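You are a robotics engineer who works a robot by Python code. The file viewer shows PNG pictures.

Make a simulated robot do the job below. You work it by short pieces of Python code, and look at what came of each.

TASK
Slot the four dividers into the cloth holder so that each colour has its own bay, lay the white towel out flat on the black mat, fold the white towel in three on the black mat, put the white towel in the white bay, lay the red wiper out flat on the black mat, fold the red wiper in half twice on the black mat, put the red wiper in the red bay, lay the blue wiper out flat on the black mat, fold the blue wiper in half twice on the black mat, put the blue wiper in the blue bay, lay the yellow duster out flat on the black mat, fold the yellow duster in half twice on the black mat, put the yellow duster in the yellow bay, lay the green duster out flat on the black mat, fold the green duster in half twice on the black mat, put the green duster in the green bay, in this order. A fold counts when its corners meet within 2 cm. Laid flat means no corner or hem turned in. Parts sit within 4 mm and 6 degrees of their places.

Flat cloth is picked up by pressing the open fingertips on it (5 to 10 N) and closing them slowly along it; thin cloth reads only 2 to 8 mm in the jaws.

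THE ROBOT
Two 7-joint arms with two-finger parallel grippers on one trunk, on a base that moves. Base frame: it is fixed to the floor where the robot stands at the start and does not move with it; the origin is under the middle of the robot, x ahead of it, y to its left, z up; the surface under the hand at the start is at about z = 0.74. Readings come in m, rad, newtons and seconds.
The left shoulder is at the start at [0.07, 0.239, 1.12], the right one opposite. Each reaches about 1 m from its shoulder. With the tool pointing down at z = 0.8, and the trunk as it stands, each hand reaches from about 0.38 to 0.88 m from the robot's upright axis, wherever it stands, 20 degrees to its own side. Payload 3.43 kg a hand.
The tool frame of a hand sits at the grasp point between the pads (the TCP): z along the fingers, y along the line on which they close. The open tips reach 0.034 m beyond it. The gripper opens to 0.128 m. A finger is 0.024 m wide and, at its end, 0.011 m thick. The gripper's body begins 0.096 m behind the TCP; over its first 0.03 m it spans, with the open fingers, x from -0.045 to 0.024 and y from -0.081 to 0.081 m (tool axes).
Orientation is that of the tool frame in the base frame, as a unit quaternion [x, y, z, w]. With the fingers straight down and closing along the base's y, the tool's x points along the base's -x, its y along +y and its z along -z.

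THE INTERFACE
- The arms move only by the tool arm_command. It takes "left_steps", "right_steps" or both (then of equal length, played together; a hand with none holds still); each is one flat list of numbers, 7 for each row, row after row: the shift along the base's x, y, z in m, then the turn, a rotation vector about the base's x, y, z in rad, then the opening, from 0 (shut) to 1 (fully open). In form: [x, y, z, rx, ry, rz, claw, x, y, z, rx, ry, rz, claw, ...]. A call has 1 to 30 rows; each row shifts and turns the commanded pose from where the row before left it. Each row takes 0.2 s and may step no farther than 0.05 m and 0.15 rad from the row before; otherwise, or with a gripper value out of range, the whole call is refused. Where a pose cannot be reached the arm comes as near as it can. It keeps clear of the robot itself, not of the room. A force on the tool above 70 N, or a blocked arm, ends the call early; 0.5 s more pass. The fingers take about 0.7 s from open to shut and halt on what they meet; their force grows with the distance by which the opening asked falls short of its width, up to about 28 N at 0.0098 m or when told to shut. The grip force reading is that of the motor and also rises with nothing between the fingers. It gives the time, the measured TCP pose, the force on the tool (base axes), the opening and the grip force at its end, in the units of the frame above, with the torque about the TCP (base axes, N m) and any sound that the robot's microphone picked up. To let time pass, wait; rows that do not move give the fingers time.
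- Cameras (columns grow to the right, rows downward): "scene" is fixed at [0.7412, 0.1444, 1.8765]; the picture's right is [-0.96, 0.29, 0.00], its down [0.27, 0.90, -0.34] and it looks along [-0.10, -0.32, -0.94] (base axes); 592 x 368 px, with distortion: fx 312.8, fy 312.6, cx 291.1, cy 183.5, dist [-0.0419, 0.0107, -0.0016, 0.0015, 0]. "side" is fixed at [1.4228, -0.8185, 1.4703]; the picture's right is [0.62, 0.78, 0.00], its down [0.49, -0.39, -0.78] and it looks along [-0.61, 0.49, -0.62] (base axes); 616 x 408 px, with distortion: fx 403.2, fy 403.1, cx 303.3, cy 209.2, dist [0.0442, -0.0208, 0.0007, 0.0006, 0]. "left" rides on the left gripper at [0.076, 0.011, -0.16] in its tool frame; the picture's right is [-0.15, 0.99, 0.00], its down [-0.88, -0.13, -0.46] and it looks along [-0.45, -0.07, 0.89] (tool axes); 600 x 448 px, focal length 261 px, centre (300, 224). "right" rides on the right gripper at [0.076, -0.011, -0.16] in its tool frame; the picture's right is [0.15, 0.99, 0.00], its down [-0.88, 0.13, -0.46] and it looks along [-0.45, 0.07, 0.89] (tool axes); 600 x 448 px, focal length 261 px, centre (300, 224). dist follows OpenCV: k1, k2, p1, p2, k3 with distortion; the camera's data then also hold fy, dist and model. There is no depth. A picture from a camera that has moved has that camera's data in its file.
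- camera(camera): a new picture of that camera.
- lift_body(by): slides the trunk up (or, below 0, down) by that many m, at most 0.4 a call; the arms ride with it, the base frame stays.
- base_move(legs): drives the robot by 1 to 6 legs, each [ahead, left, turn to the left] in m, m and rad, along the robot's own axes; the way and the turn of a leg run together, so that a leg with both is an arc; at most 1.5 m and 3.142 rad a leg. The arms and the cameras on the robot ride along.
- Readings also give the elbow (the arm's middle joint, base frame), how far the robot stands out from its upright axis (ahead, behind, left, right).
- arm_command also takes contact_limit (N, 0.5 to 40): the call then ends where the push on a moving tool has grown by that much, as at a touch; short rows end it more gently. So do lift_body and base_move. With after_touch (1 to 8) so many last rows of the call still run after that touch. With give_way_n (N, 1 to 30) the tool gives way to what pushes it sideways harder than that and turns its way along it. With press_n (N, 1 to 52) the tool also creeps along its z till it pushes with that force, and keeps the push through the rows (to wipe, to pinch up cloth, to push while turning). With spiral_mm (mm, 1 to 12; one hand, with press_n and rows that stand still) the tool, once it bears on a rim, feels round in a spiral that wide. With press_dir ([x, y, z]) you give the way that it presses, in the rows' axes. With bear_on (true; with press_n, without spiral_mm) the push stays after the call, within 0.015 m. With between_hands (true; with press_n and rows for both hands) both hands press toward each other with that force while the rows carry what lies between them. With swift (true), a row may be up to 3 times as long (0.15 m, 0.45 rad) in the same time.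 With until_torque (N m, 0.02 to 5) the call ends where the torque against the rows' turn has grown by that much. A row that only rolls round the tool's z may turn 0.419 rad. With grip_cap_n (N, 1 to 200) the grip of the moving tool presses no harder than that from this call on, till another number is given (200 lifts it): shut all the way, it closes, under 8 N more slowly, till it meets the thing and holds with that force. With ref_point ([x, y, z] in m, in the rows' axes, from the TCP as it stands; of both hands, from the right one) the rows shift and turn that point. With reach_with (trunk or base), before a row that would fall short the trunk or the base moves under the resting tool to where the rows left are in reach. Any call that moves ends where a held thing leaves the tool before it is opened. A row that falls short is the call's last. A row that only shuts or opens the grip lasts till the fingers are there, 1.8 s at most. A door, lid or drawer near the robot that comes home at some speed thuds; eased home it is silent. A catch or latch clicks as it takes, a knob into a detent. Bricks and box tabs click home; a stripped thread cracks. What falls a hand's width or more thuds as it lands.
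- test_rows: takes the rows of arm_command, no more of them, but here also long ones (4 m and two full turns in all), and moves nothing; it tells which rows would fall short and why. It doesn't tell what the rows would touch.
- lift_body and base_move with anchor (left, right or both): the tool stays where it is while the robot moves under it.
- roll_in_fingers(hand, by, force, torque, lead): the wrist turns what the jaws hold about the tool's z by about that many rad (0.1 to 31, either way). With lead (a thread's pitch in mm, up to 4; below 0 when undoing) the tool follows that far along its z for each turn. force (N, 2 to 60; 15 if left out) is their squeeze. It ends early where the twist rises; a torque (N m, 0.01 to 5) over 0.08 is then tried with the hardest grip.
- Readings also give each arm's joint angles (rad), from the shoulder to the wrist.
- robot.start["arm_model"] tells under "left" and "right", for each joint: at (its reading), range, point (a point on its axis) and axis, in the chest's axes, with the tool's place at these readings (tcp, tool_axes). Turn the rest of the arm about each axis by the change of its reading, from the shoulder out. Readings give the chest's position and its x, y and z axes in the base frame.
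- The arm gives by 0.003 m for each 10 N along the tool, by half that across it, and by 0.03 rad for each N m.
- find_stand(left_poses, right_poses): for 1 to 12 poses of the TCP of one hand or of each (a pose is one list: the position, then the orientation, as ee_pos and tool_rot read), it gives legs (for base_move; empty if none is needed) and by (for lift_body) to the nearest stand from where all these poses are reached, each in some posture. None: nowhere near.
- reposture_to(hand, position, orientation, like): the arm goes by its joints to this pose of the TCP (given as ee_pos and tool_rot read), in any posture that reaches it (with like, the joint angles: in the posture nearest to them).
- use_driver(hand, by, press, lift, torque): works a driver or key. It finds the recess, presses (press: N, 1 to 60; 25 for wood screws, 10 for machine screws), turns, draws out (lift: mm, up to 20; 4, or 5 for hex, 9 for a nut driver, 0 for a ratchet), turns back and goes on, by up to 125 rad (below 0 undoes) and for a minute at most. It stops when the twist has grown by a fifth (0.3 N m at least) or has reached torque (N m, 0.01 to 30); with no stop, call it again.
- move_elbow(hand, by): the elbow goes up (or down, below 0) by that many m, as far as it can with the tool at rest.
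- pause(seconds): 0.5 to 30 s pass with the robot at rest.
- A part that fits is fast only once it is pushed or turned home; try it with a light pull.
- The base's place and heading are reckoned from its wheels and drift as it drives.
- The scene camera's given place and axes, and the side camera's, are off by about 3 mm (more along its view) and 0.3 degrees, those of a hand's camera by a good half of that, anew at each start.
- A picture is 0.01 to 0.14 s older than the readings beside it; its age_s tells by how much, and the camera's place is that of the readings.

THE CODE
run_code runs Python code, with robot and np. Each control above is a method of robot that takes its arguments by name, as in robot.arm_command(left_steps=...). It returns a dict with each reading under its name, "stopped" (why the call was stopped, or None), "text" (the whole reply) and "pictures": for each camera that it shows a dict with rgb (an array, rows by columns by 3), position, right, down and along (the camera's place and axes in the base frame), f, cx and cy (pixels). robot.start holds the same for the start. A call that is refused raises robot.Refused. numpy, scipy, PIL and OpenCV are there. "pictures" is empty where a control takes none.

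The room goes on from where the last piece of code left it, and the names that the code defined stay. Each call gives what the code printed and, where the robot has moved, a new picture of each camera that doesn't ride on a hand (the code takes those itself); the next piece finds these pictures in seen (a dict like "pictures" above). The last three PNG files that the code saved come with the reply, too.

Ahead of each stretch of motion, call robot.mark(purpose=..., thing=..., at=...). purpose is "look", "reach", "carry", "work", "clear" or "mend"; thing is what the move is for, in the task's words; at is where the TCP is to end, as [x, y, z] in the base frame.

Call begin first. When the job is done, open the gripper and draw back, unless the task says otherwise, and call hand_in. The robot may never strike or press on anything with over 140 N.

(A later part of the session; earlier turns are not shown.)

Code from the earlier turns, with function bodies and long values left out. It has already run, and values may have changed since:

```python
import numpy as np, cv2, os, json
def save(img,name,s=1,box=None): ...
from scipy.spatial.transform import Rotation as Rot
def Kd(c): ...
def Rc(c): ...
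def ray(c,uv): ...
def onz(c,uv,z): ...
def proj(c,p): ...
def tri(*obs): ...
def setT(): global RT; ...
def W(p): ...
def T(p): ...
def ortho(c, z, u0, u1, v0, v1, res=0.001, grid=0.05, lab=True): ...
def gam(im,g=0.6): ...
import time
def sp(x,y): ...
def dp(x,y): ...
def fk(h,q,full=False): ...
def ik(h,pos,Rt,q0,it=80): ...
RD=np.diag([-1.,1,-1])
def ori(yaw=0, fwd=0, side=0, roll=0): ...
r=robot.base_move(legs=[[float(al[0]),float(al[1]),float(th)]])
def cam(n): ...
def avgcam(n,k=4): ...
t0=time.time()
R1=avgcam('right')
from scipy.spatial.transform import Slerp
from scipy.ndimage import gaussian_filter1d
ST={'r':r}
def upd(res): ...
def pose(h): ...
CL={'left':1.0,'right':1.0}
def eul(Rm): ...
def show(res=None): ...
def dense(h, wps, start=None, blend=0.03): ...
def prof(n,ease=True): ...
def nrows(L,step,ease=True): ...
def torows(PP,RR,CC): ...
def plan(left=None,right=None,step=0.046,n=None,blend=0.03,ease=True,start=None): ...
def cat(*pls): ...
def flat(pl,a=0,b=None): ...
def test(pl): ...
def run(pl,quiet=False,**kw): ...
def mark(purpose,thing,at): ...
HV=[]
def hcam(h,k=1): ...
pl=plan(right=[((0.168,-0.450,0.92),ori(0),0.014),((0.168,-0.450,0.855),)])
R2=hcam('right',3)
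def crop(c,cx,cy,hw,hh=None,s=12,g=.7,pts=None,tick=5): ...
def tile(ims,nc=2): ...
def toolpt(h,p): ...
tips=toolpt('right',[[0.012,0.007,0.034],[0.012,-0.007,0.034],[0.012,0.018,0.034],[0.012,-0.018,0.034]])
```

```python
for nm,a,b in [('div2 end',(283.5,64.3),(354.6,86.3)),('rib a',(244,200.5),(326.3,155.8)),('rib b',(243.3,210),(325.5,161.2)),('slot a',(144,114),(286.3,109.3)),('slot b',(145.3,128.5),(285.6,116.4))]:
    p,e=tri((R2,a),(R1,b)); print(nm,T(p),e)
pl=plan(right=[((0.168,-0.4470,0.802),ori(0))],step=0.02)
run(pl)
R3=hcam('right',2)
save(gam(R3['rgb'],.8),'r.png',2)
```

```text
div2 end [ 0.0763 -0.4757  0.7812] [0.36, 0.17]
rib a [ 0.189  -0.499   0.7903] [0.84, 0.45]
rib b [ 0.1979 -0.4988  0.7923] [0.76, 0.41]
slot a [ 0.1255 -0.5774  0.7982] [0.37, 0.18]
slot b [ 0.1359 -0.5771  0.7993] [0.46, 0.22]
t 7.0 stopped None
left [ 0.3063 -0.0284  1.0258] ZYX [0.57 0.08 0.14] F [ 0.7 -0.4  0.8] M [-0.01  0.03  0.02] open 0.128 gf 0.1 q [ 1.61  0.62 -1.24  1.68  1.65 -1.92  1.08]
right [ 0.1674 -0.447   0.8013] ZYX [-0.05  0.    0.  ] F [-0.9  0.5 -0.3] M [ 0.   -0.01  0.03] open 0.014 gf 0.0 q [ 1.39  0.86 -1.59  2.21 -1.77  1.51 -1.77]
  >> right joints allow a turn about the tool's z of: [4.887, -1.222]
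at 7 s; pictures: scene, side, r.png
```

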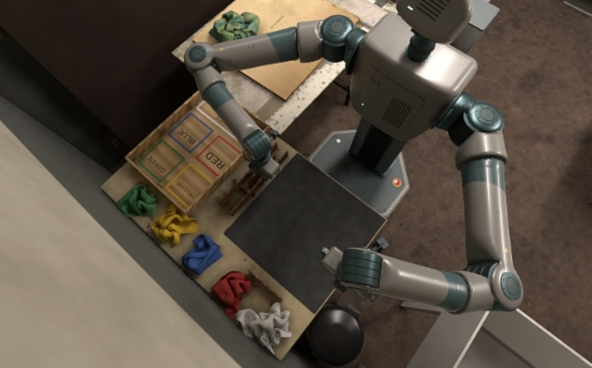

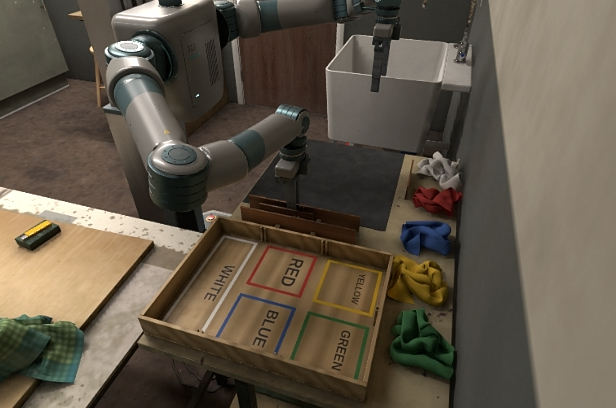

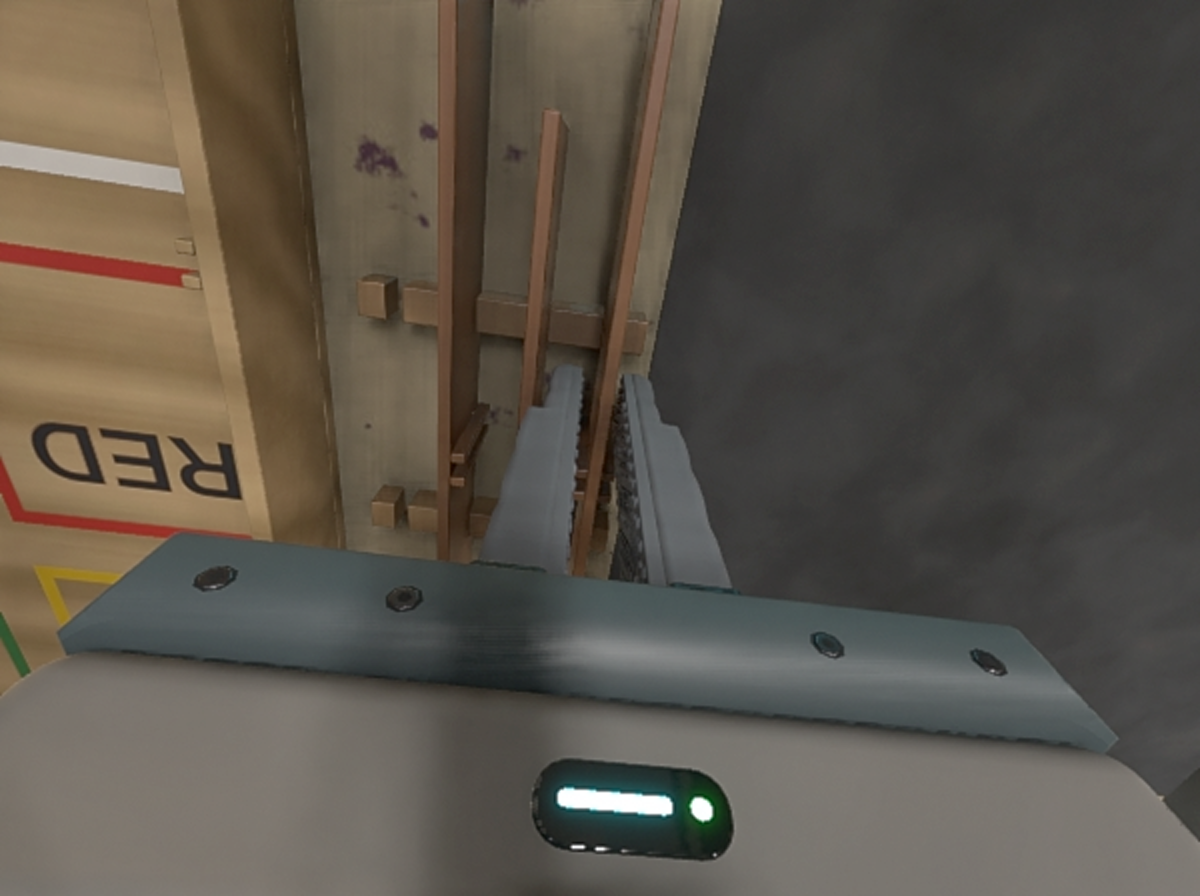

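```python
def grip(**kw): return {h:[[0.]*6+[o/0.128]] for h,o in kw.items()}
run(grip(right=0.0))
R4=hcam('right')
g1=pose('right')
mark('carry','divider',(0.294,-0.713,0.808))
pl=cat(plan(right=[((0.1674,-0.447,0.835),)],step=0.02,ease=False),plan(right=[((0.1674,-0.447,0.90),),((0.28,-0.69,0.91),ori(-88)),((0.294,-0.713,0.885),ori(-90))],start={'right':(np.array([0.1674,-0.447,0.835]),g1[1])},step=0.042))
test(pl)
run(pl)
R5=hcam('right',3)
save(gam(R5['rgb'],.8),'r.png',2)
```

```text
t 7.6 stopped None
left [ 0.3064 -0.0278  1.0257] ZYX [0.68 0.11 0.03] F [-0.7 -0.6 -0.4] M [-0.01 -0.03 -0.02] open 0.128 gf 0.0 q [ 1.61  0.62 -1.24  1.68  1.65 -1.92  1.08]
right [ 0.1672 -0.4467  0.8013] ZYX [ 0.06 -0.1   0.33] F [-0.4  2.7  0.3] M [ 0.11 -0.06  0.08] open 0.0041 gf 28.2 q [ 1.39  0.86 -1.59  2.21 -1.77  1.51 -1.77]
  >> right joints allow a turn about the tool's z of: [4.887, -1.222]
rows 19 | every row is in reach
t 12.0 stopped None
left [ 0.3062 -0.0285  1.0258] ZYX [0.68 0.11 0.03] F [-0.2 -0.3  0. ] M [-0.01 -0.01  0.01] open 0.128 gf 0.1 q [ 1.61  0.62 -1.24  1.69  1.65 -1.92  1.08]
right [ 0.2936 -0.7138  0.885 ] ZYX [-90.22  -0.21  -0.15] F [ 0.2  0.2 -0.5] M [ 0.03  0.03 -0.03] open 0.0041 gf 28.2 q [ 1.51  1.13 -1.48  1.61 -1.6   1.61 -1.08]
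  >> right joints allow a turn about the tool's z of: [4.014, -1.92]
at 12 s; pictures: scene, side, r.png
```

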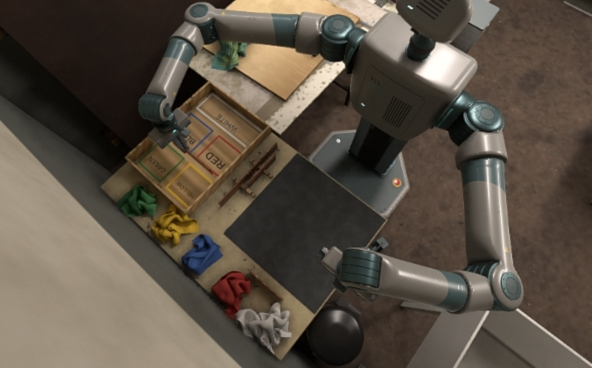

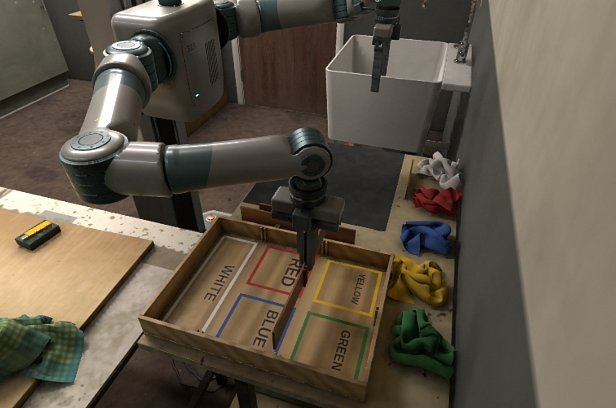

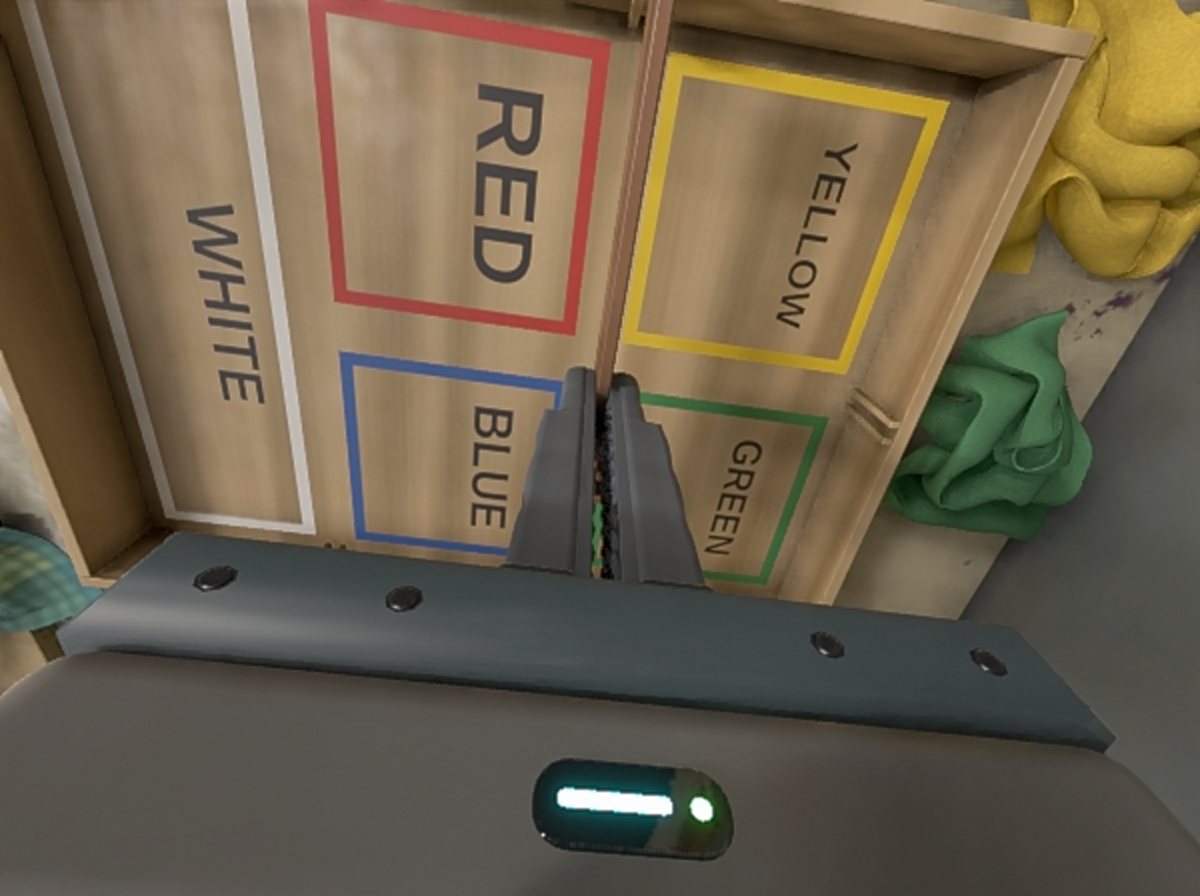

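```python
from scipy.optimize import least_squares
from scipy.ndimage import map_coordinates
CORR={'left':np.zeros(6),'right':np.zeros(6)}
def fix(c,corr=None):
    if 'tool' not in c: return c
    k=CORR[c['h']] if corr is None else corr
    p,Rm=c['tool']; Rw=RT@Rm; d=dict(c); d.pop('tool')
    dR=Rw@Rot.from_rotvec(k[3:]).as_matrix()@Rw.T
    d['position']=np.array(c['position'])+Rw@k[:3]
    M=Rc(c)
    d['right'],d['down'],d['along']=dR@M[0],dR@M[1],dR@M[2]
    return d
geo=dict(uw0=0.021,uw1=0.1135,u1=0.149,u2=0.2745,u3=0.3105,u4=0.436,v0=-0.589,v1=-0.7175,v2=-0.7535,v3=-0.883)
segs=[]
for col,(ua,ub),(va,vb) in [('r',('u1','u2'),('v0','v1')),('b',('u1','u2'),('v2','v3')),('y',('u3','u4'),('v0','v1')),('g',('u3','u4'),('v2','v3')),('w',('uw0','uw1'),('v0','v3'))]:
    segs+=[(col,ua,va,vb),(col,ub,va,vb),(col,va,ua,ub),(col,vb,ua,ub)]
def colness(im,col):
    a=im.astype(float)+3; r_,g_,b_=a[...,0],a[...,1],a[...,2]
    return {'r':(r_-g_)/(r_+g_),'b':(b_-r_)/(b_+r_),'y':(g_-b_)/(g_+b_),'g':(g_-r_)/(g_+r_),'w':b_/150}[col]
def measure(c,zf=0.751):
    out=[]; cf=fix(c); cn={k:colness(c['rgb'],k) for k in 'rbygw'}
    for col,k,a,b in segs:
        for t in np.linspace(geo[a],geo[b],12)[1:-1]:
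            off=np.linspace(-0.010,0.010,41)
            Pm=np.array([[geo[k]+o,t,zf] if k[0]=='u' else [t,geo[k]+o,zf] for o in off])
            uv=proj(cf,W(Pm))
            if (uv<2).any() or (uv[:,0]>597).any() or (uv[:,1]>255).any(): continue
            pr=map_coordinates(cn[col],[uv[:,1],uv[:,0]],order=1)
            bg1,bg2=pr[:4].mean(),pr[-4:].mean(); pk=pr.max()
            if pk-max(bg1,bg2)<0.12 or abs(bg1-bg2)>0.25*(pk-max(bg1,bg2)): continue
            w=np.clip(pr-(pk+ (bg1+bg2)/2)/2+0.15*(pk-bg1),0,None)
            wd=(pr>(pk+bg1)/2).sum()*0.0005
            if not 0.004<wd<0.010: continue
            o=(w*off).sum()/w.sum()
            out.append((k,np.array([np.interp(o,off,uv[:,0]),np.interp(o,off,uv[:,1])])))
    return out
keys=list(geo)
def bundle(views,tipobs=True):
    obs=[measure(c) for c in views]; print([len(o) for o in obs])
    def res(x,det=False):
        k=x[:6]; g=dict(zip(keys,x[6:16])); yaw,zf=x[16:18]; out=[]; per=[]
        for c,ob in zip(views,obs):
            cf=fix(c,k); p=T(onz(cf,np.array([o[1] for o in ob]),zf)); du=p[:,0]-0.23; dv=p[:,1]+0.736
            uu=0.23+np.cos(yaw)*du+np.sin(yaw)*dv; vv=-0.736-np.sin(yaw)*du+np.cos(yaw)*dv
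            e=np.array([(uu[i] if o[0][0]=='u' else vv[i])-g[o[0]] for i,o in enumerate(ob)]); out+=list(e/0.0005); per.append(e)
        if det: return per
        out+=list(k[:3]/0.002*2)+list(k[3:]/0.004*2)
        if tipobs:
            c=R2; p,Rm=c['tool']; a=proj(fix(c,k),W(p+np.array([[0.0115,-0.007,0.034],[0.0115,0.007,0.034]])@Rm.T))
            out+=[(a[:,0].mean()-301.1)/0.1]
        return np.array(out)
    x0=np.r_[CORR['right'],[geo[k] for k in keys],0,0.751]
    s=least_squares(res,x0,loss='soft_l1',x_scale=1e-3); x=s.x
    print('corr',x[:3]*1000,np.degrees(x[3:6]),'yaw',np.degrees(x[16]),'z',x[17]); print({k:round(float(v),4) for k,v in zip(keys,x[6:16])})
    for e,ob in zip(res(x,True),obs):
        iu=np.array([o[0][0]=='u' for o in ob]); print('rms mm',np.round(1000*e.std(),2),'mean u,v',np.round(1000*e[iu].mean(),2),np.round(1000*e[~iu].mean(),2) if (~iu).any() else None)
    return x
xb=bundle([R1,R2,R3,R5])
CORR['right']=xb[:6]; geo.update(zip(keys,xb[6:16]))
xb=bundle([R1,R2,R3,R5])
CORR['right']=xb[:6]; geo.update(zip(keys,xb[6:16]))
print('slot far u',(geo['u2']+geo['u3'])/2,'slot near',(geo['uw1']+geo['u1'])/2,'mid v',(geo['v1']+geo['v2'])/2,(geo['v0']+geo['v3'])/2)
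```

```text
[131, 37, 7, 111]
corr [-0.847   1.2173  0.0413] [-0.1827 -0.1335  0.0915] yaw 0.04131572038609973 z 0.7500167996880024
{'uw0': 0.045, 'uw1': 0.115, 'u1': 0.1497, 'u2': 0.277, 'u3': 0.3119, 'u4': 0.4391, 'v0': -0.5865, 'v1': -0.716, 'v2': -0.7517, 'v3': -0.881}
rms mm 0.22 mean u,v -0.02 0.01
rms mm 0.09 mean u,v 0.15 0.06
rms mm 0.03 mean u,v -0.4 None
rms mm 0.07 mean u,v -0.0 0.01
[134, 37, 7, 116]
corr [-0.97    1.2555  0.0415] [-0.1825 -0.1237  0.1142] yaw 0.021442481128335945 z 0.7499567737708046
{'uw0': 0.0459, 'uw1': 0.1149, 'u1': 0.1497, 'u2': 0.2769, 'u3': 0.3119, 'u4': 0.4392, 'v0': -0.5865, 'v1': -0.716, 'v2': -0.7517, 'v3': -0.8811}
rms mm 0.19 mean u,v -0.02 0.0
rms mm 0.09 mean u,v 0.15 0.07
rms mm 0.05 mean u,v -0.39 None
rms mm 0.08 mean u,v -0.0 0.01
slot far u 0.29443551393544715 slot near 0.1323073346311875 mid v -0.7338626491186795 -0.7337906243684594
at 12 s; pictures: none, as the robot has not moved
```

```python
def orth2(c,z,uc,vc,hu,hv=None,res=0.0001,tick=0.005,g=.75):
    hv=hv or hu; im=gam(ortho(fix(c),z,uc-hu,uc+hu,vc-hv,vc+hv,res,None),g).copy(); ov=im.copy()
    us=np.arange(np.ceil((uc-hu)/tick)*tick,uc+hu,tick); vs=np.arange(np.ceil((vc-hv)/tick)*tick,vc+hv,tick)
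    for u in us: r_=int(round((uc+hu-u)/res)); cv2.line(ov,(0,r_),(im.shape[1],r_),(0,255,255),1)
    for v in vs: r_=int(round((vc+hv-v)/res)); cv2.line(ov,(r_,0),(r_,im.shape[0]),(0,255,255),1)
    im=cv2.addWeighted(im,.82,ov,.18,0)
    f=(lambda x:'%.0f'%(x*1000)) if tick<0.02 else (lambda x:'%.0f'%(x*100))
    for u in us: r_=int(round((uc+hu-u)/res)); cv2.putText(im,f(u),(2,r_-2),0,.4,(0,255,255),1)
    for v in vs: r_=int(round((vc+hv-v)/res)); cv2.putText(im,f(v),(r_+2,12),0,.4,(0,255,255),1)
    return im
for nm,a,b in [('rib a',(244,200.5),(326.3,155.8)),('rib b',(243.3,210),(325.5,161.2)),('slot a',(144,114),(286.3,109.3)),('slot b',(145.3,128.5),(285.6,116.4))]:
    p,e=tri((fix(R2),a),(fix(R1),b)); print(nm,T(p),e)
for nm,a,b in [('rib a',(244,200.5),(229,228.7)),('rib b',(243.3,210),(228.5,241)),('slot a',(144,114),(91.8,122.7)),('slot b',(145.3,128.5),(95.3,140.5))]:
    p,e=tri((fix(R2),a),(fix(R3),b)); print(nm,T(p),e)
save(tile([orth2(R1,0.7975,0.294,-0.575,0.02),orth2(R1,0.7975,0.294,-0.895,0.02),orth2(R3,0.7975,0.132,-0.575,0.02),orth2(R1,0.7975,0.132,-0.895,0.02),
 orth2(R1,0.791,0.035,-0.447,0.02),orth2(R1,0.791,0.353,-0.447,0.02),orth2(R2,0.791,0.193,-0.447,0.02),orth2(R3,0.791,0.193,-0.447,0.02),
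 orth2(R4,0.791,0.193,-0.447,0.02),orth2(R4,0.791,0.08,-0.447,0.02),orth2(R5,0.7975,0.455,-0.734,0.02),orth2(R5,0.8747,0.294,-0.62,0.02)],4),'a.png')
```

```text
rib a [ 0.1906 -0.4968  0.791 ] [0.27, 0.14]
rib b [ 0.1995 -0.4966  0.7929] [0.19, 0.1]
slot a [ 0.1269 -0.5748  0.7991] [0.22, 0.1]
slot b [ 0.1373 -0.5746  0.8002] [0.13, 0.06]
rib a [ 0.1948 -0.4971  0.7826] [1.09, 1.37]
rib b [ 0.2018 -0.496   0.7891] [1.29, 1.62]
slot a [ 0.1292 -0.5819  0.7858] [0.6, 0.8]
slot b [ 0.1407 -0.5832  0.784 ] [0.31, 0.41]
at 12 s; pictures: a.png
```

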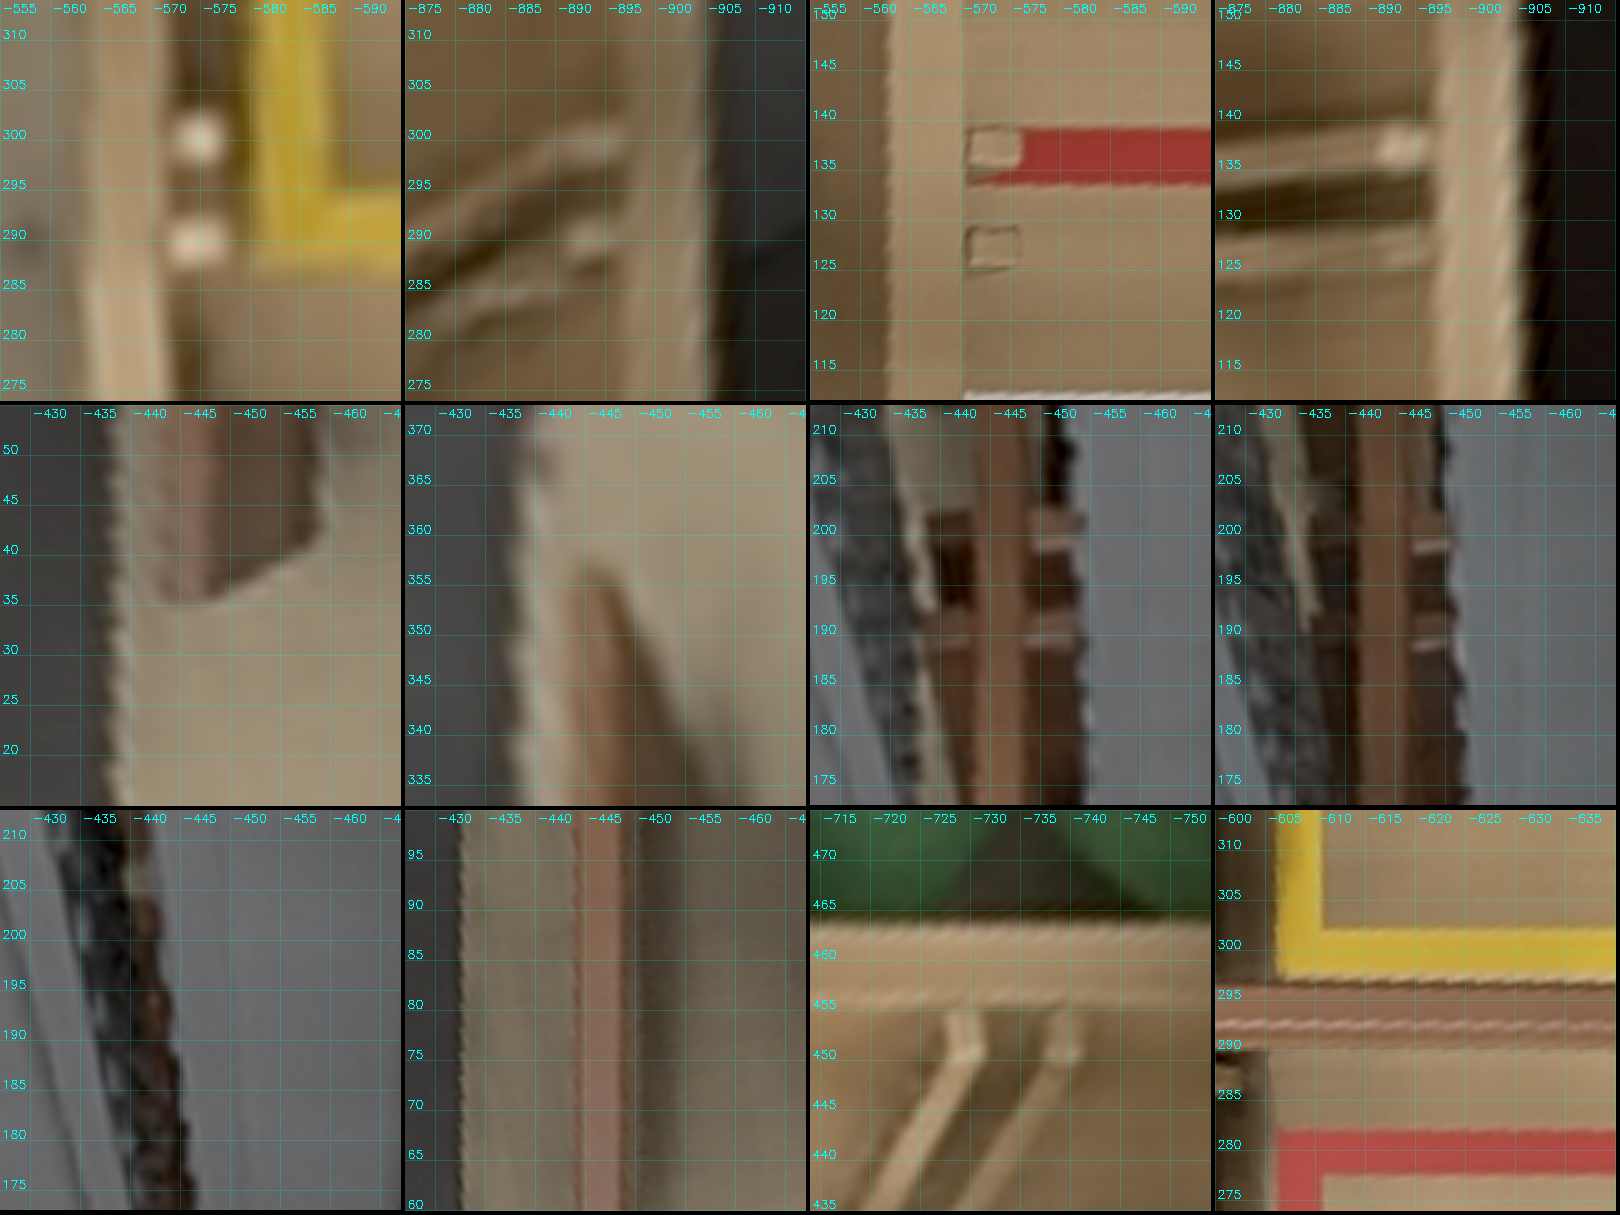

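```python
def truepose(c):
    # tool pose from the holder's painted lines, with the reading as a weak prior
    ob=measure(c,0.750); p0,R0_=c['tool']
    def mk(x):
        cf=fix(c); dR=Rot.from_rotvec(RT@x[3:]).as_matrix(); M=Rc(cf); d=dict(cf)
        d['position']=W(p0+x[:3])+dR@(cf['position']-W(p0)); d['right'],d['down'],d['along']=dR@M[0],dR@M[1],dR@M[2]; return d
    def res(x):
        p=T(onz(mk(x),np.array([o[1] for o in ob]),0.750))
        return np.r_[[(p[i,0 if o[0][0]=='u' else 1]-geo[o[0]])/0.0003 for i,o in enumerate(ob)],x[:3]/0.0007,x[3:]/0.002]
    s=least_squares(res,np.zeros(6),loss='soft_l1',x_scale=1e-3); x=s.x
    Rn=Rot.from_rotvec(x[3:]).as_matrix()@R0_
    print('n',len(ob),'seen pose',p0+x[:3],eul(Rn),'delta mm',np.round(x[:3]*1000,2),'deg',np.round(np.degrees(x[3:]),2))
    return p0+x[:3],Rn,mk(x)
truepose(R5)
run(plan(right=[((0.2944,-0.7056,0.866),ori(-90))],step=0.01))
R6=hcam('right',2); tp=truepose(R6)
D=cam('side')
save(tile([crop(D,322,245,30,s=10),crop(D,277,355,30,s=10),gam(R6['rgb'],.8),orth2(tp[2],0.8557,0.294,-0.62,0.03)],2),'a.png')
```

```text
n 116 seen pose [ 0.2936 -0.714   0.885 ] [-90.27  -0.18  -0.14] delta mm [-0.04 -0.12 -0.01] deg [ 0.03 -0.01 -0.05]
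t 13.0 stopped None
left [ 0.3065 -0.0285  1.0257] ZYX [0.43 0.11 0.03] F [ 0.1  0.8 -0.3] M [-0.01 -0.01 -0.02] open 0.128 gf 0.1 q [ 1.61  0.62 -1.24  1.69  1.65 -1.92  1.08]
right [ 0.2949 -0.7061  0.8656] ZYX [-90.12   0.16   0.05] F [ 0.2  0.1 -1. ] M [0.01 0.02 0.  ] open 0.0041 gf 28.3 q [ 1.48  1.12 -1.49  1.62 -1.61  1.57 -1.06]
  >> right joints allow a turn about the tool's z of: [4.014, -1.92]
n 112 seen pose [ 0.2952 -0.7061  0.8662] [-90.11   0.11   0.06] delta mm [0.34 0.08 0.58] deg [-0.04 -0.01  0.01]
at 13 s; pictures: scene, side, a.png
```

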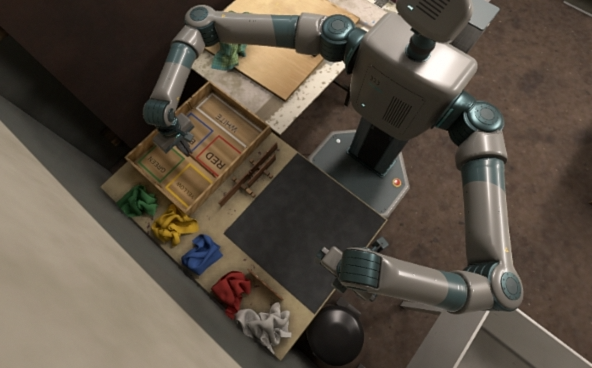

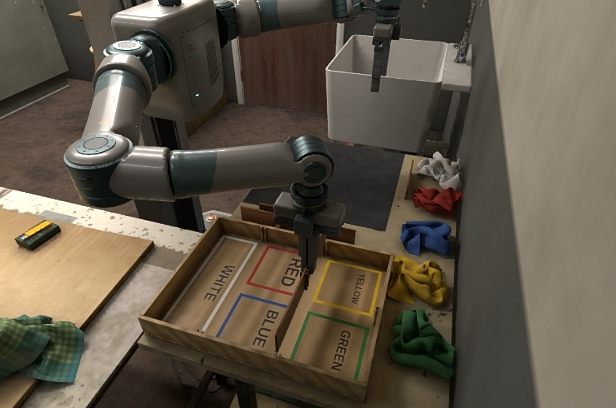

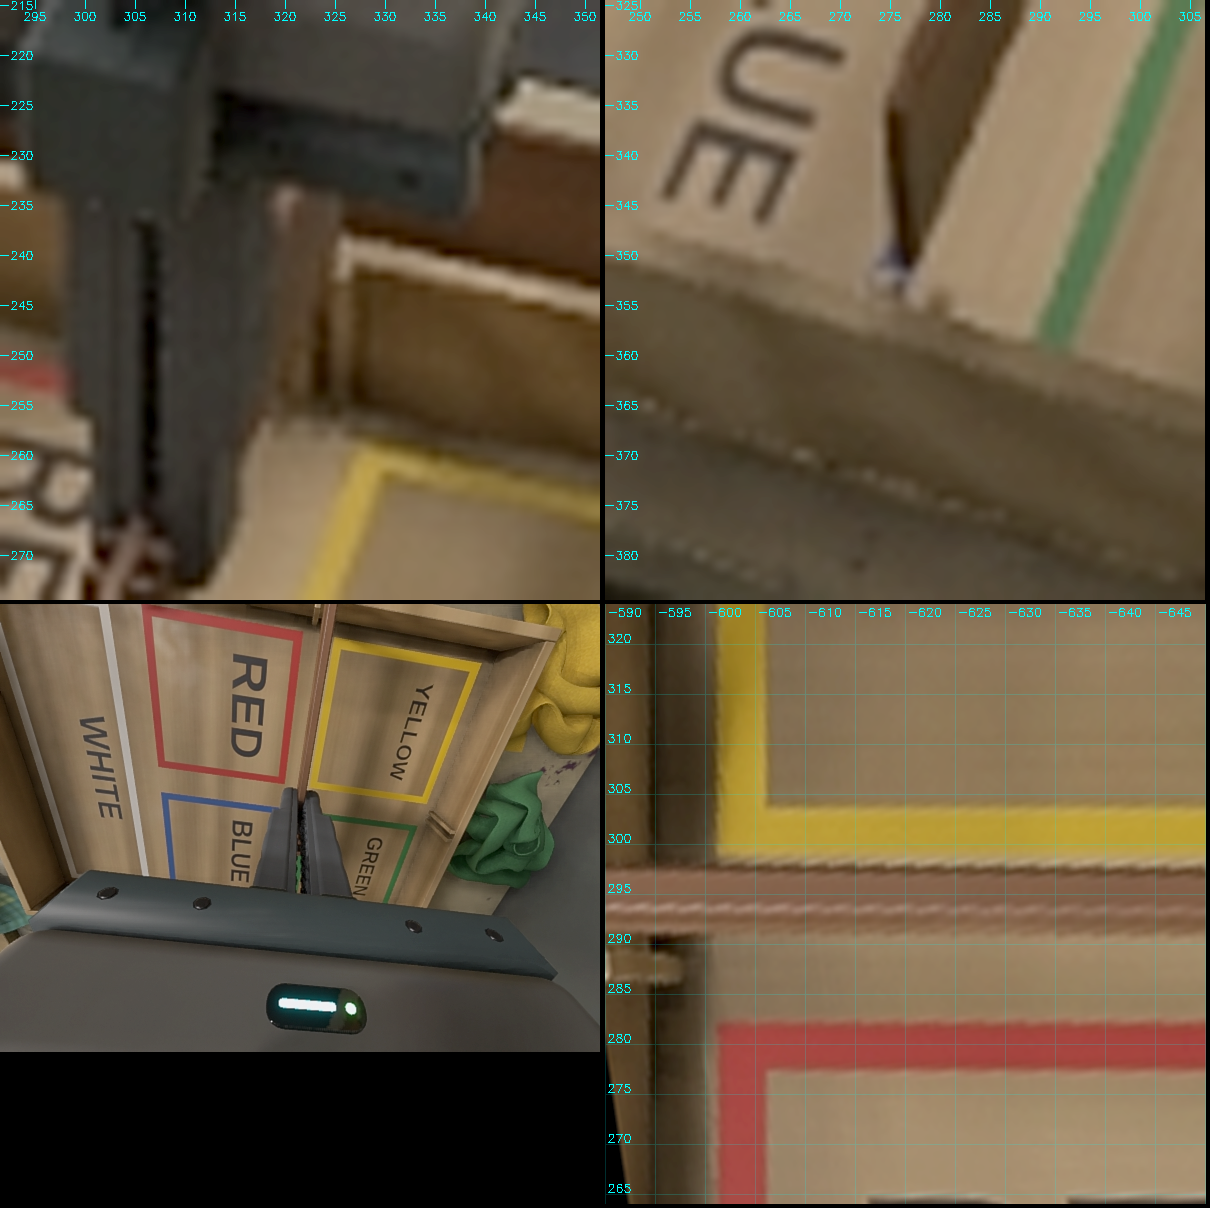

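```python
p,Rm=pose('right')
pl=cat({'right':[[*(RT@np.array([-0.0005,0.0004,-0.003])),0,0,np.radians(0.1),0.]]},{'right':[[0,0,-0.005,0,0,0,0.]]*12})
pl={'right':[[float(x) for x in r_] for r_ in pl['right']]}
run(pl,contact_limit=8)
R7=hcam('right',1)
save(gam(R7['rgb'],.8),'r.png',2)
```

```text
t 16.4 stopped stopped in row 13 (right hand): the force on the tool changed by as much as was asked; the commanded pose now lies on the row's line, as far along as the tool got
left [ 0.3062 -0.0286  1.0258] ZYX [0.43 0.11 0.03] F [ 0.8 -0.5  0. ] M [ 0.01 -0.01  0.  ] open 0.128 gf 0.1 q [ 1.62  0.62 -1.24  1.68  1.65 -1.92  1.08]
right [ 0.2938 -0.7064  0.8086] ZYX [-89.86   0.1   -0.05] F [-0.3  0.3  0.8] M [-0.09  0.01  0.03] open 0.0041 gf 27.7 q [ 1.42  1.11 -1.55  1.6  -1.64  1.46 -1.07]
  >> right joints allow a turn about the tool's z of: [4.014, -1.92]
  >> stopped in row 13 (right hand): the force on the tool changed by as much as was asked; the commanded pose now lies on the row's line, as far along as the tool got
at 16 s; pictures: scene, side, r.png
```

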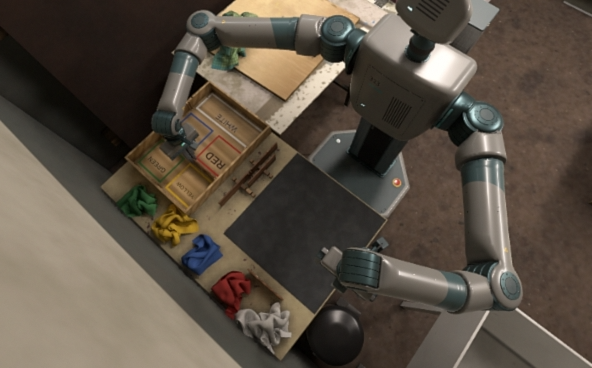

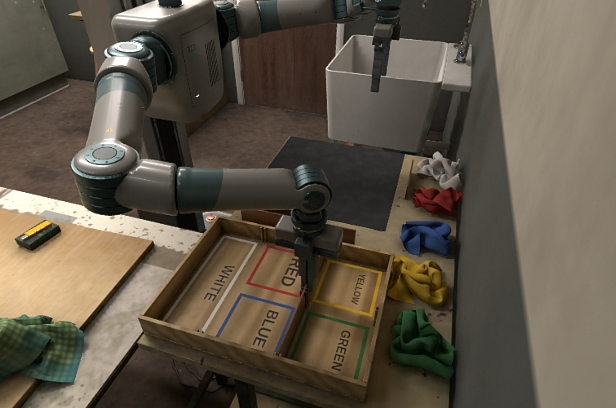

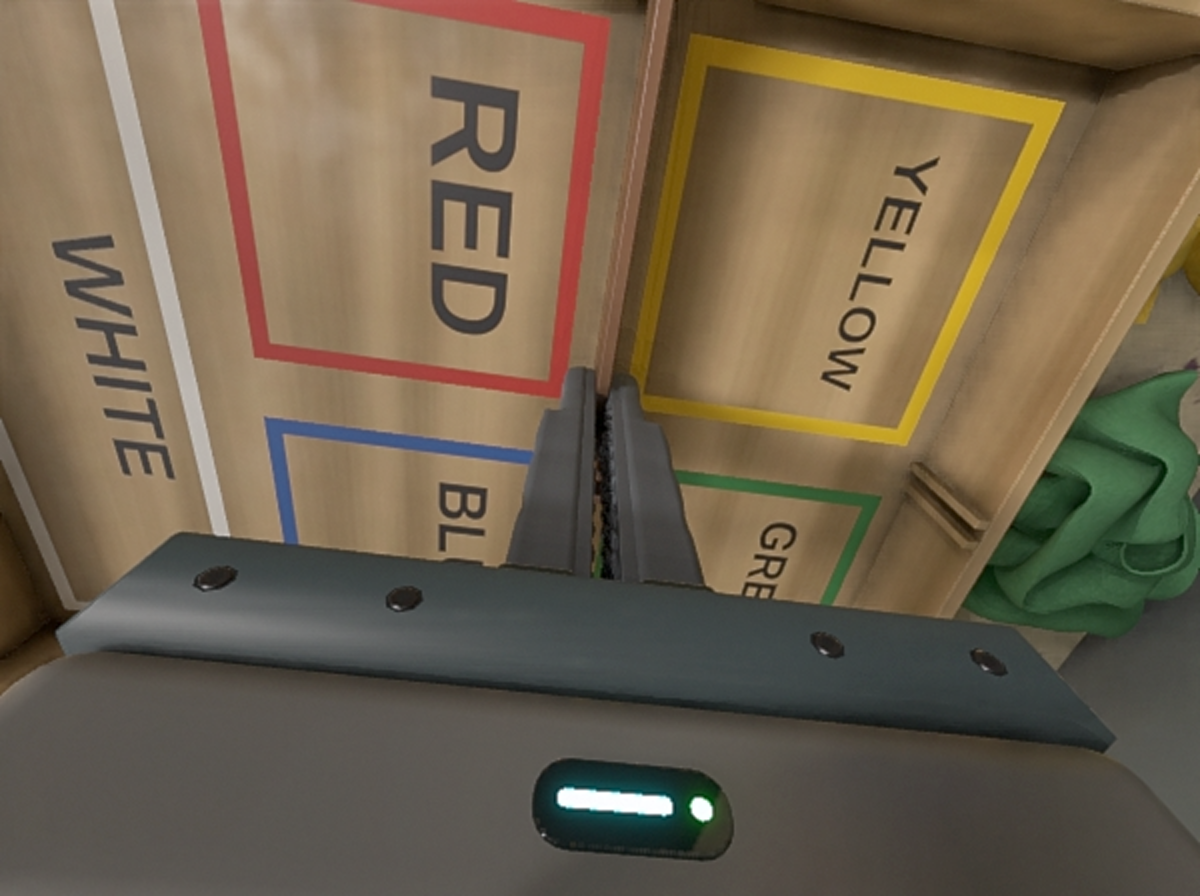

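```python
mark('clear','divider',(0.294,-0.706,0.86))
run(grip(right=0.014),quiet=True)
mark('reach','divider',(0.168,-0.501,0.802))
p,Rm=pose('right')
pl=plan(right=[((p[0],p[1],0.875),),((0.18,-0.52,0.885),ori(-5)),((0.168,-0.501,0.85),ori(0))],step=0.044,blend=0.025)
run(pl)
R8=hcam('right',2); tp=truepose(R8)
save(tile([gam(R8['rgb'],.8),orth2(tp[2],0.791,0.19,-0.501,0.03),orth2(tp[2],0.791,0.08,-0.49,0.03),orth2(R1,0.791,0.04,-0.501,0.03),orth2(R1,0.791,0.35,-0.501,0.03),orth2(R1,0.791,0.22,-0.48,0.03)],3),'a.png')
```

```text
Traceback (most recent call last):
  File "code16", line 6, in <module>
    pl=plan(right=[((p[0],p[1],0.875),),((0.18,-0.52,0.885),ori(-5)),((0.168,-0.501,0.85),ori(0))],step=0.044,blend=0.025)
  File "code8", line 60, in plan
    out[h]=torows(np.stack([np.interp(t,x,PP[:,i]) for i in range(3)],1),Slerp(x,RR)(t),np.interp(t,x,CC))
                                                                         ~~~~~~~~~~~^^^
ValueError: Interpolation times must be within the range [0.0, 1.0], both inclusive.
at 17 s; pictures: scene, side
```

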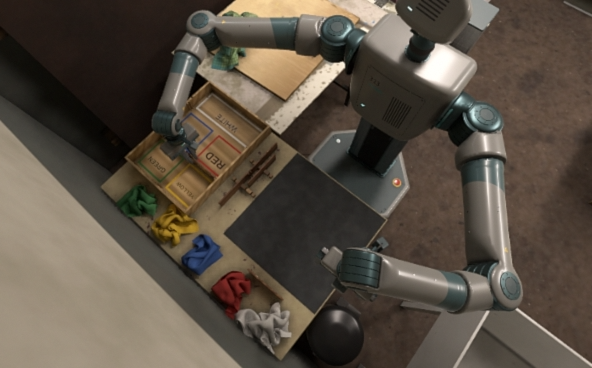

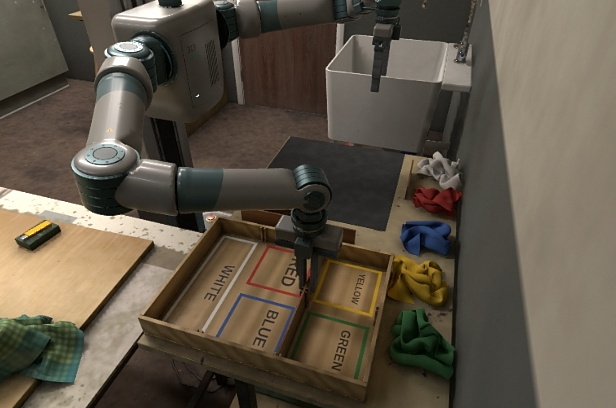

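```python
def prof(n,ease=True):
    w=np.ones(n)
    if ease and n>=4: w[0]=.55; w[-1]=.45
    if ease and n>=7: w[0]=.45; w[1]=.85; w[-1]=.35; w[-2]=.75
    return np.clip(np.r_[0,np.cumsum(w)]/w.sum(),0,1)
pl=plan(right=[((p[0],p[1],0.875),),((0.18,-0.52,0.885),ori(-5)),((0.168,-0.501,0.85),ori(0))],step=0.044,blend=0.025)
run(pl)
R8=hcam('right',2); tp=truepose(R8)
save(tile([gam(R8['rgb'],.8),orth2(tp[2],0.791,0.19,-0.501,0.03),orth2(tp[2],0.791,0.08,-0.49,0.03),orth2(R1,0.791,0.04,-0.501,0.03),orth2(R1,0.791,0.35,-0.501,0.03),orth2(R1,0.791,0.22,-0.48,0.03)],3),'a.png')
```

```text
t 20.7 stopped None
left [ 0.3064 -0.0281  1.0255] ZYX [0.57 0.11 0.03] F [-0.1  0.2  0.5] M [0.02 0.02 0.01] open 0.128 gf 0.1 q [ 1.61  0.62 -1.24  1.69  1.64 -1.92  1.08]
right [ 0.1665 -0.5022  0.8491] ZYX [ 0.32  0.03 -0.11] F [-0.1 -0.   0.2] M [ 0.02 -0.    0.  ] open 0.0142 gf 0.1 q [ 1.43  0.99 -1.51  2.23 -1.67  1.58 -1.9 ]
  >> right joints allow a turn about the tool's z of: [4.887, -1.047]
n 61 seen pose [ 0.1681 -0.5023  0.8493] [-0.08  0.34 -0.53] delta mm [ 1.51 -0.09  0.18] deg [-0.42  0.3  -0.39]
at 21 s; pictures: scene, side, a.png
```

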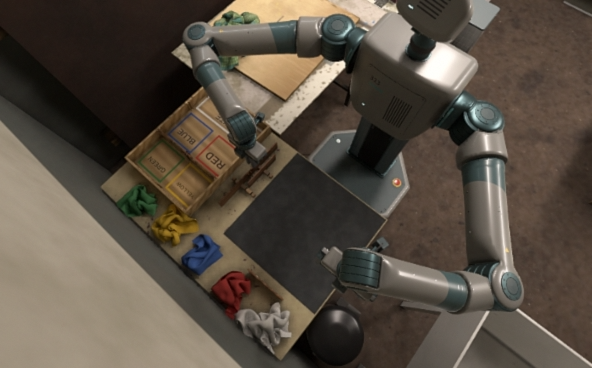

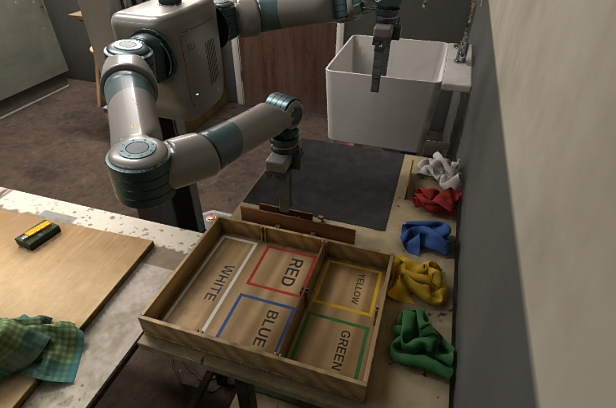

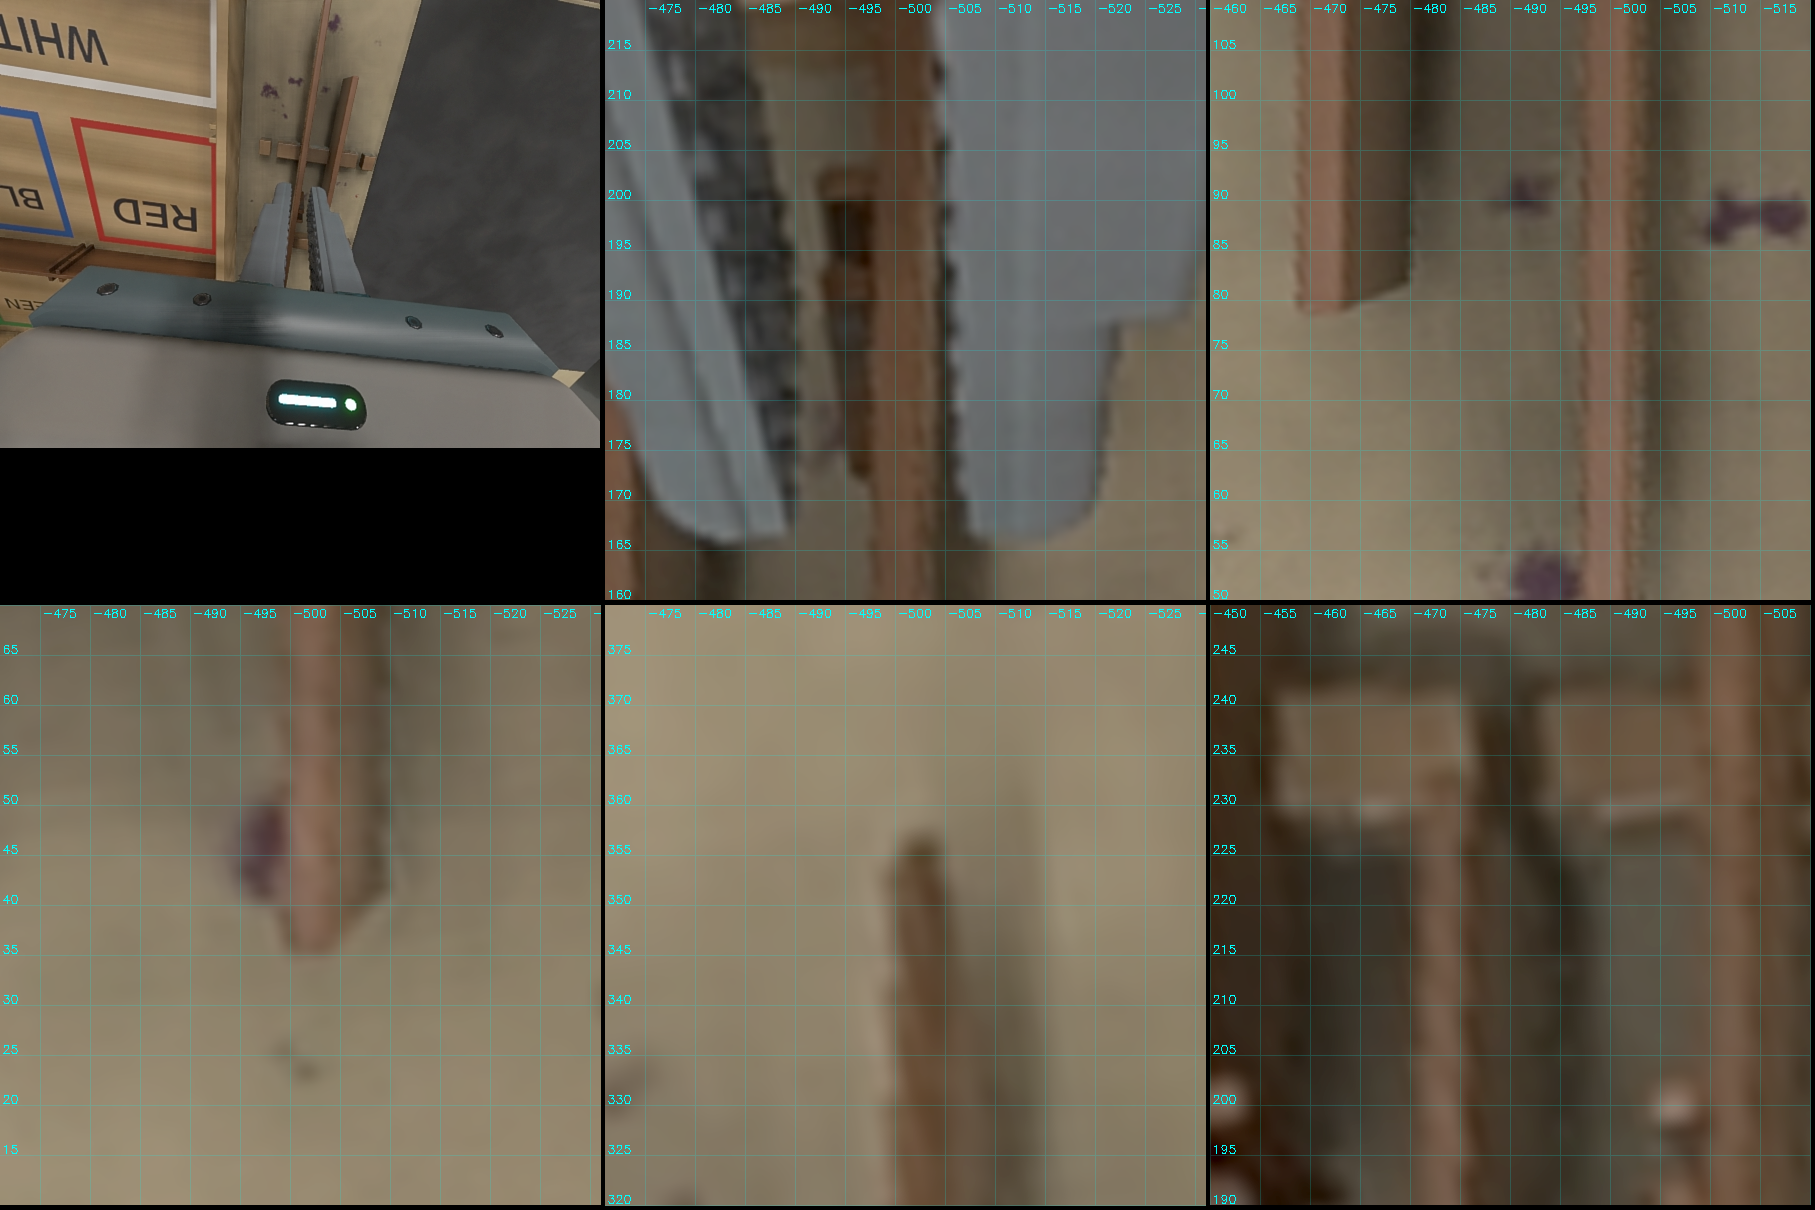

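```python
for c in (R6,R7,R8):
    ob=measure(c,0.750); p_=T(onz(fix(c),np.array([o[1] for o in ob]),0.750))
    d={}
    for o,q in zip(ob,p_): d.setdefault(o[0],[]).append(round(1000*(q[0 if o[0][0]=='u' else 1]-geo[o[0]]),1))
    for k,v in d.items(): print(k,[float(x) for x in v])
    print()
save(tile([orth2(c,0.742,0.09,-0.51,0.04,res=0.00015) for c in (R1,R2,R3,R8)]+[orth2(c,0.799,0.132,-0.575,0.04,res=0.00015) for c in (R1,R2,R3,R8)],4),'a.png')
```

```text
u1 [-0.2, -0.2, -0.1, -0.1, -0.2, -0.1, -0.1, -0.1, -0.1, -0.1, -0.1, -0.1, -0.1, -0.1, -0.1, -0.0, -0.0]
u2 [-0.2, -0.3, -0.2, -0.4, -0.2, -0.3, -0.2, -0.3, -0.3, -0.4]
v0 [-0.2, -0.2, -0.1, -0.1, -0.2, -0.2, 0.2, -0.1, -0.2, -0.2, -0.1, -0.1, -0.0, -0.0]
v1 [0.2, 0.1, 0.2, 0.2, 0.2, 0.2, 0.2, 0.2, 0.2, 0.2, 0.2, 0.2, 0.2, 0.2, 0.2, 0.2, 0.2, 0.3, 0.2, 0.2]
v2 [0.3, 0.3, 0.2, 0.3, 0.3, 0.2, 0.3, 0.3, 0.2, 0.3, 0.3, 0.2, 0.3, 0.2, 0.2, 0.2, 0.2, 0.2]
u3 [-0.4, -0.4, -0.5, -0.4, -0.4, -0.4, -0.5, -0.5, -0.5, -0.5, -1.0]
u4 [-0.6, -0.6, -0.6, -0.6, -0.6, -0.7, -0.7, -0.7, -0.8, -0.8, -0.8, -0.8, -0.7]
uw1 [-0.0, -0.1, -0.1, -0.1, -0.1, -0.0, 0.0, -0.1, 0.0]

u1 [1.0, 1.1, 1.0, 1.1, 1.1, 1.0, 1.1, 1.1, 1.1, 1.0, 1.1, 1.1]
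u2 [0.8, 0.8, 0.7, 0.8, 0.8, 0.8, 0.8, 0.8, 0.9, 0.8]
v1 [0.1, 0.1, 0.1, 0.1, 0.2, 0.2, 0.2, 0.2, 0.2, 0.2, 0.3, 0.2, 0.2, 0.2, 0.2, 0.3, 0.3, 0.3, 0.3]
v2 [0.2, 0.2, 0.1, 0.2, 0.2, 0.2, 0.2, 0.2, 0.3, 0.2, 0.2, 0.3, 0.3, 0.3, 0.3, 0.3]
u3 [0.6, 0.4, 0.4, 0.7, 0.7, 0.5, 0.8, 0.6, 0.7, 2.3]
u4 [0.5, 0.4, 0.4, 0.5, 0.6, 0.5, 0.5, 0.6, 0.6, 0.6]
v0 [0.2, 0.1, 0.1, 0.2]
uw1 [1.3, 1.2, 1.2, 1.2, 1.2, 1.2, 1.2, 1.2]

u1 [-0.4, -0.4, -0.4, -0.4, -0.3, -0.3, -0.2, -0.2, -0.2, -0.2, 0.0]
u2 [-0.4, -0.3, -0.5, -0.3, -0.3, -0.2, -0.3, -0.1, -0.1, -0.1, -0.1, 0.0]
v0 [0.6, 0.6, 0.7, 0.9, 0.9, 0.5, 0.5, 0.5, 0.5, 0.5, 0.6, 0.5]
v1 [2.5, 2.5, 2.5, 2.6, 2.6, 2.7, 2.6, 2.8, 2.7, 2.8]
v2 [2.6, 2.6, 2.7, 2.7, 2.7, 2.7, 2.8, 2.8, 2.8, 2.8]
uw1 [-0.4, -0.3, -0.2, -0.0, 0.0, -0.0]
at 21 s; pictures: none, as the robot has not moved
```

```python
save(tile([orth2(c,0.742,0.09,-0.51,0.04,res=0.0002,tick=0.01) for c in (R1,R2,R3,R8)]+[orth2(c,0.799,0.132,-0.575,0.02,res=0.0001) for c in (R1,R2,R3,R8)],4),'a.png')
```

```text
at 21 s; pictures: a.png
```

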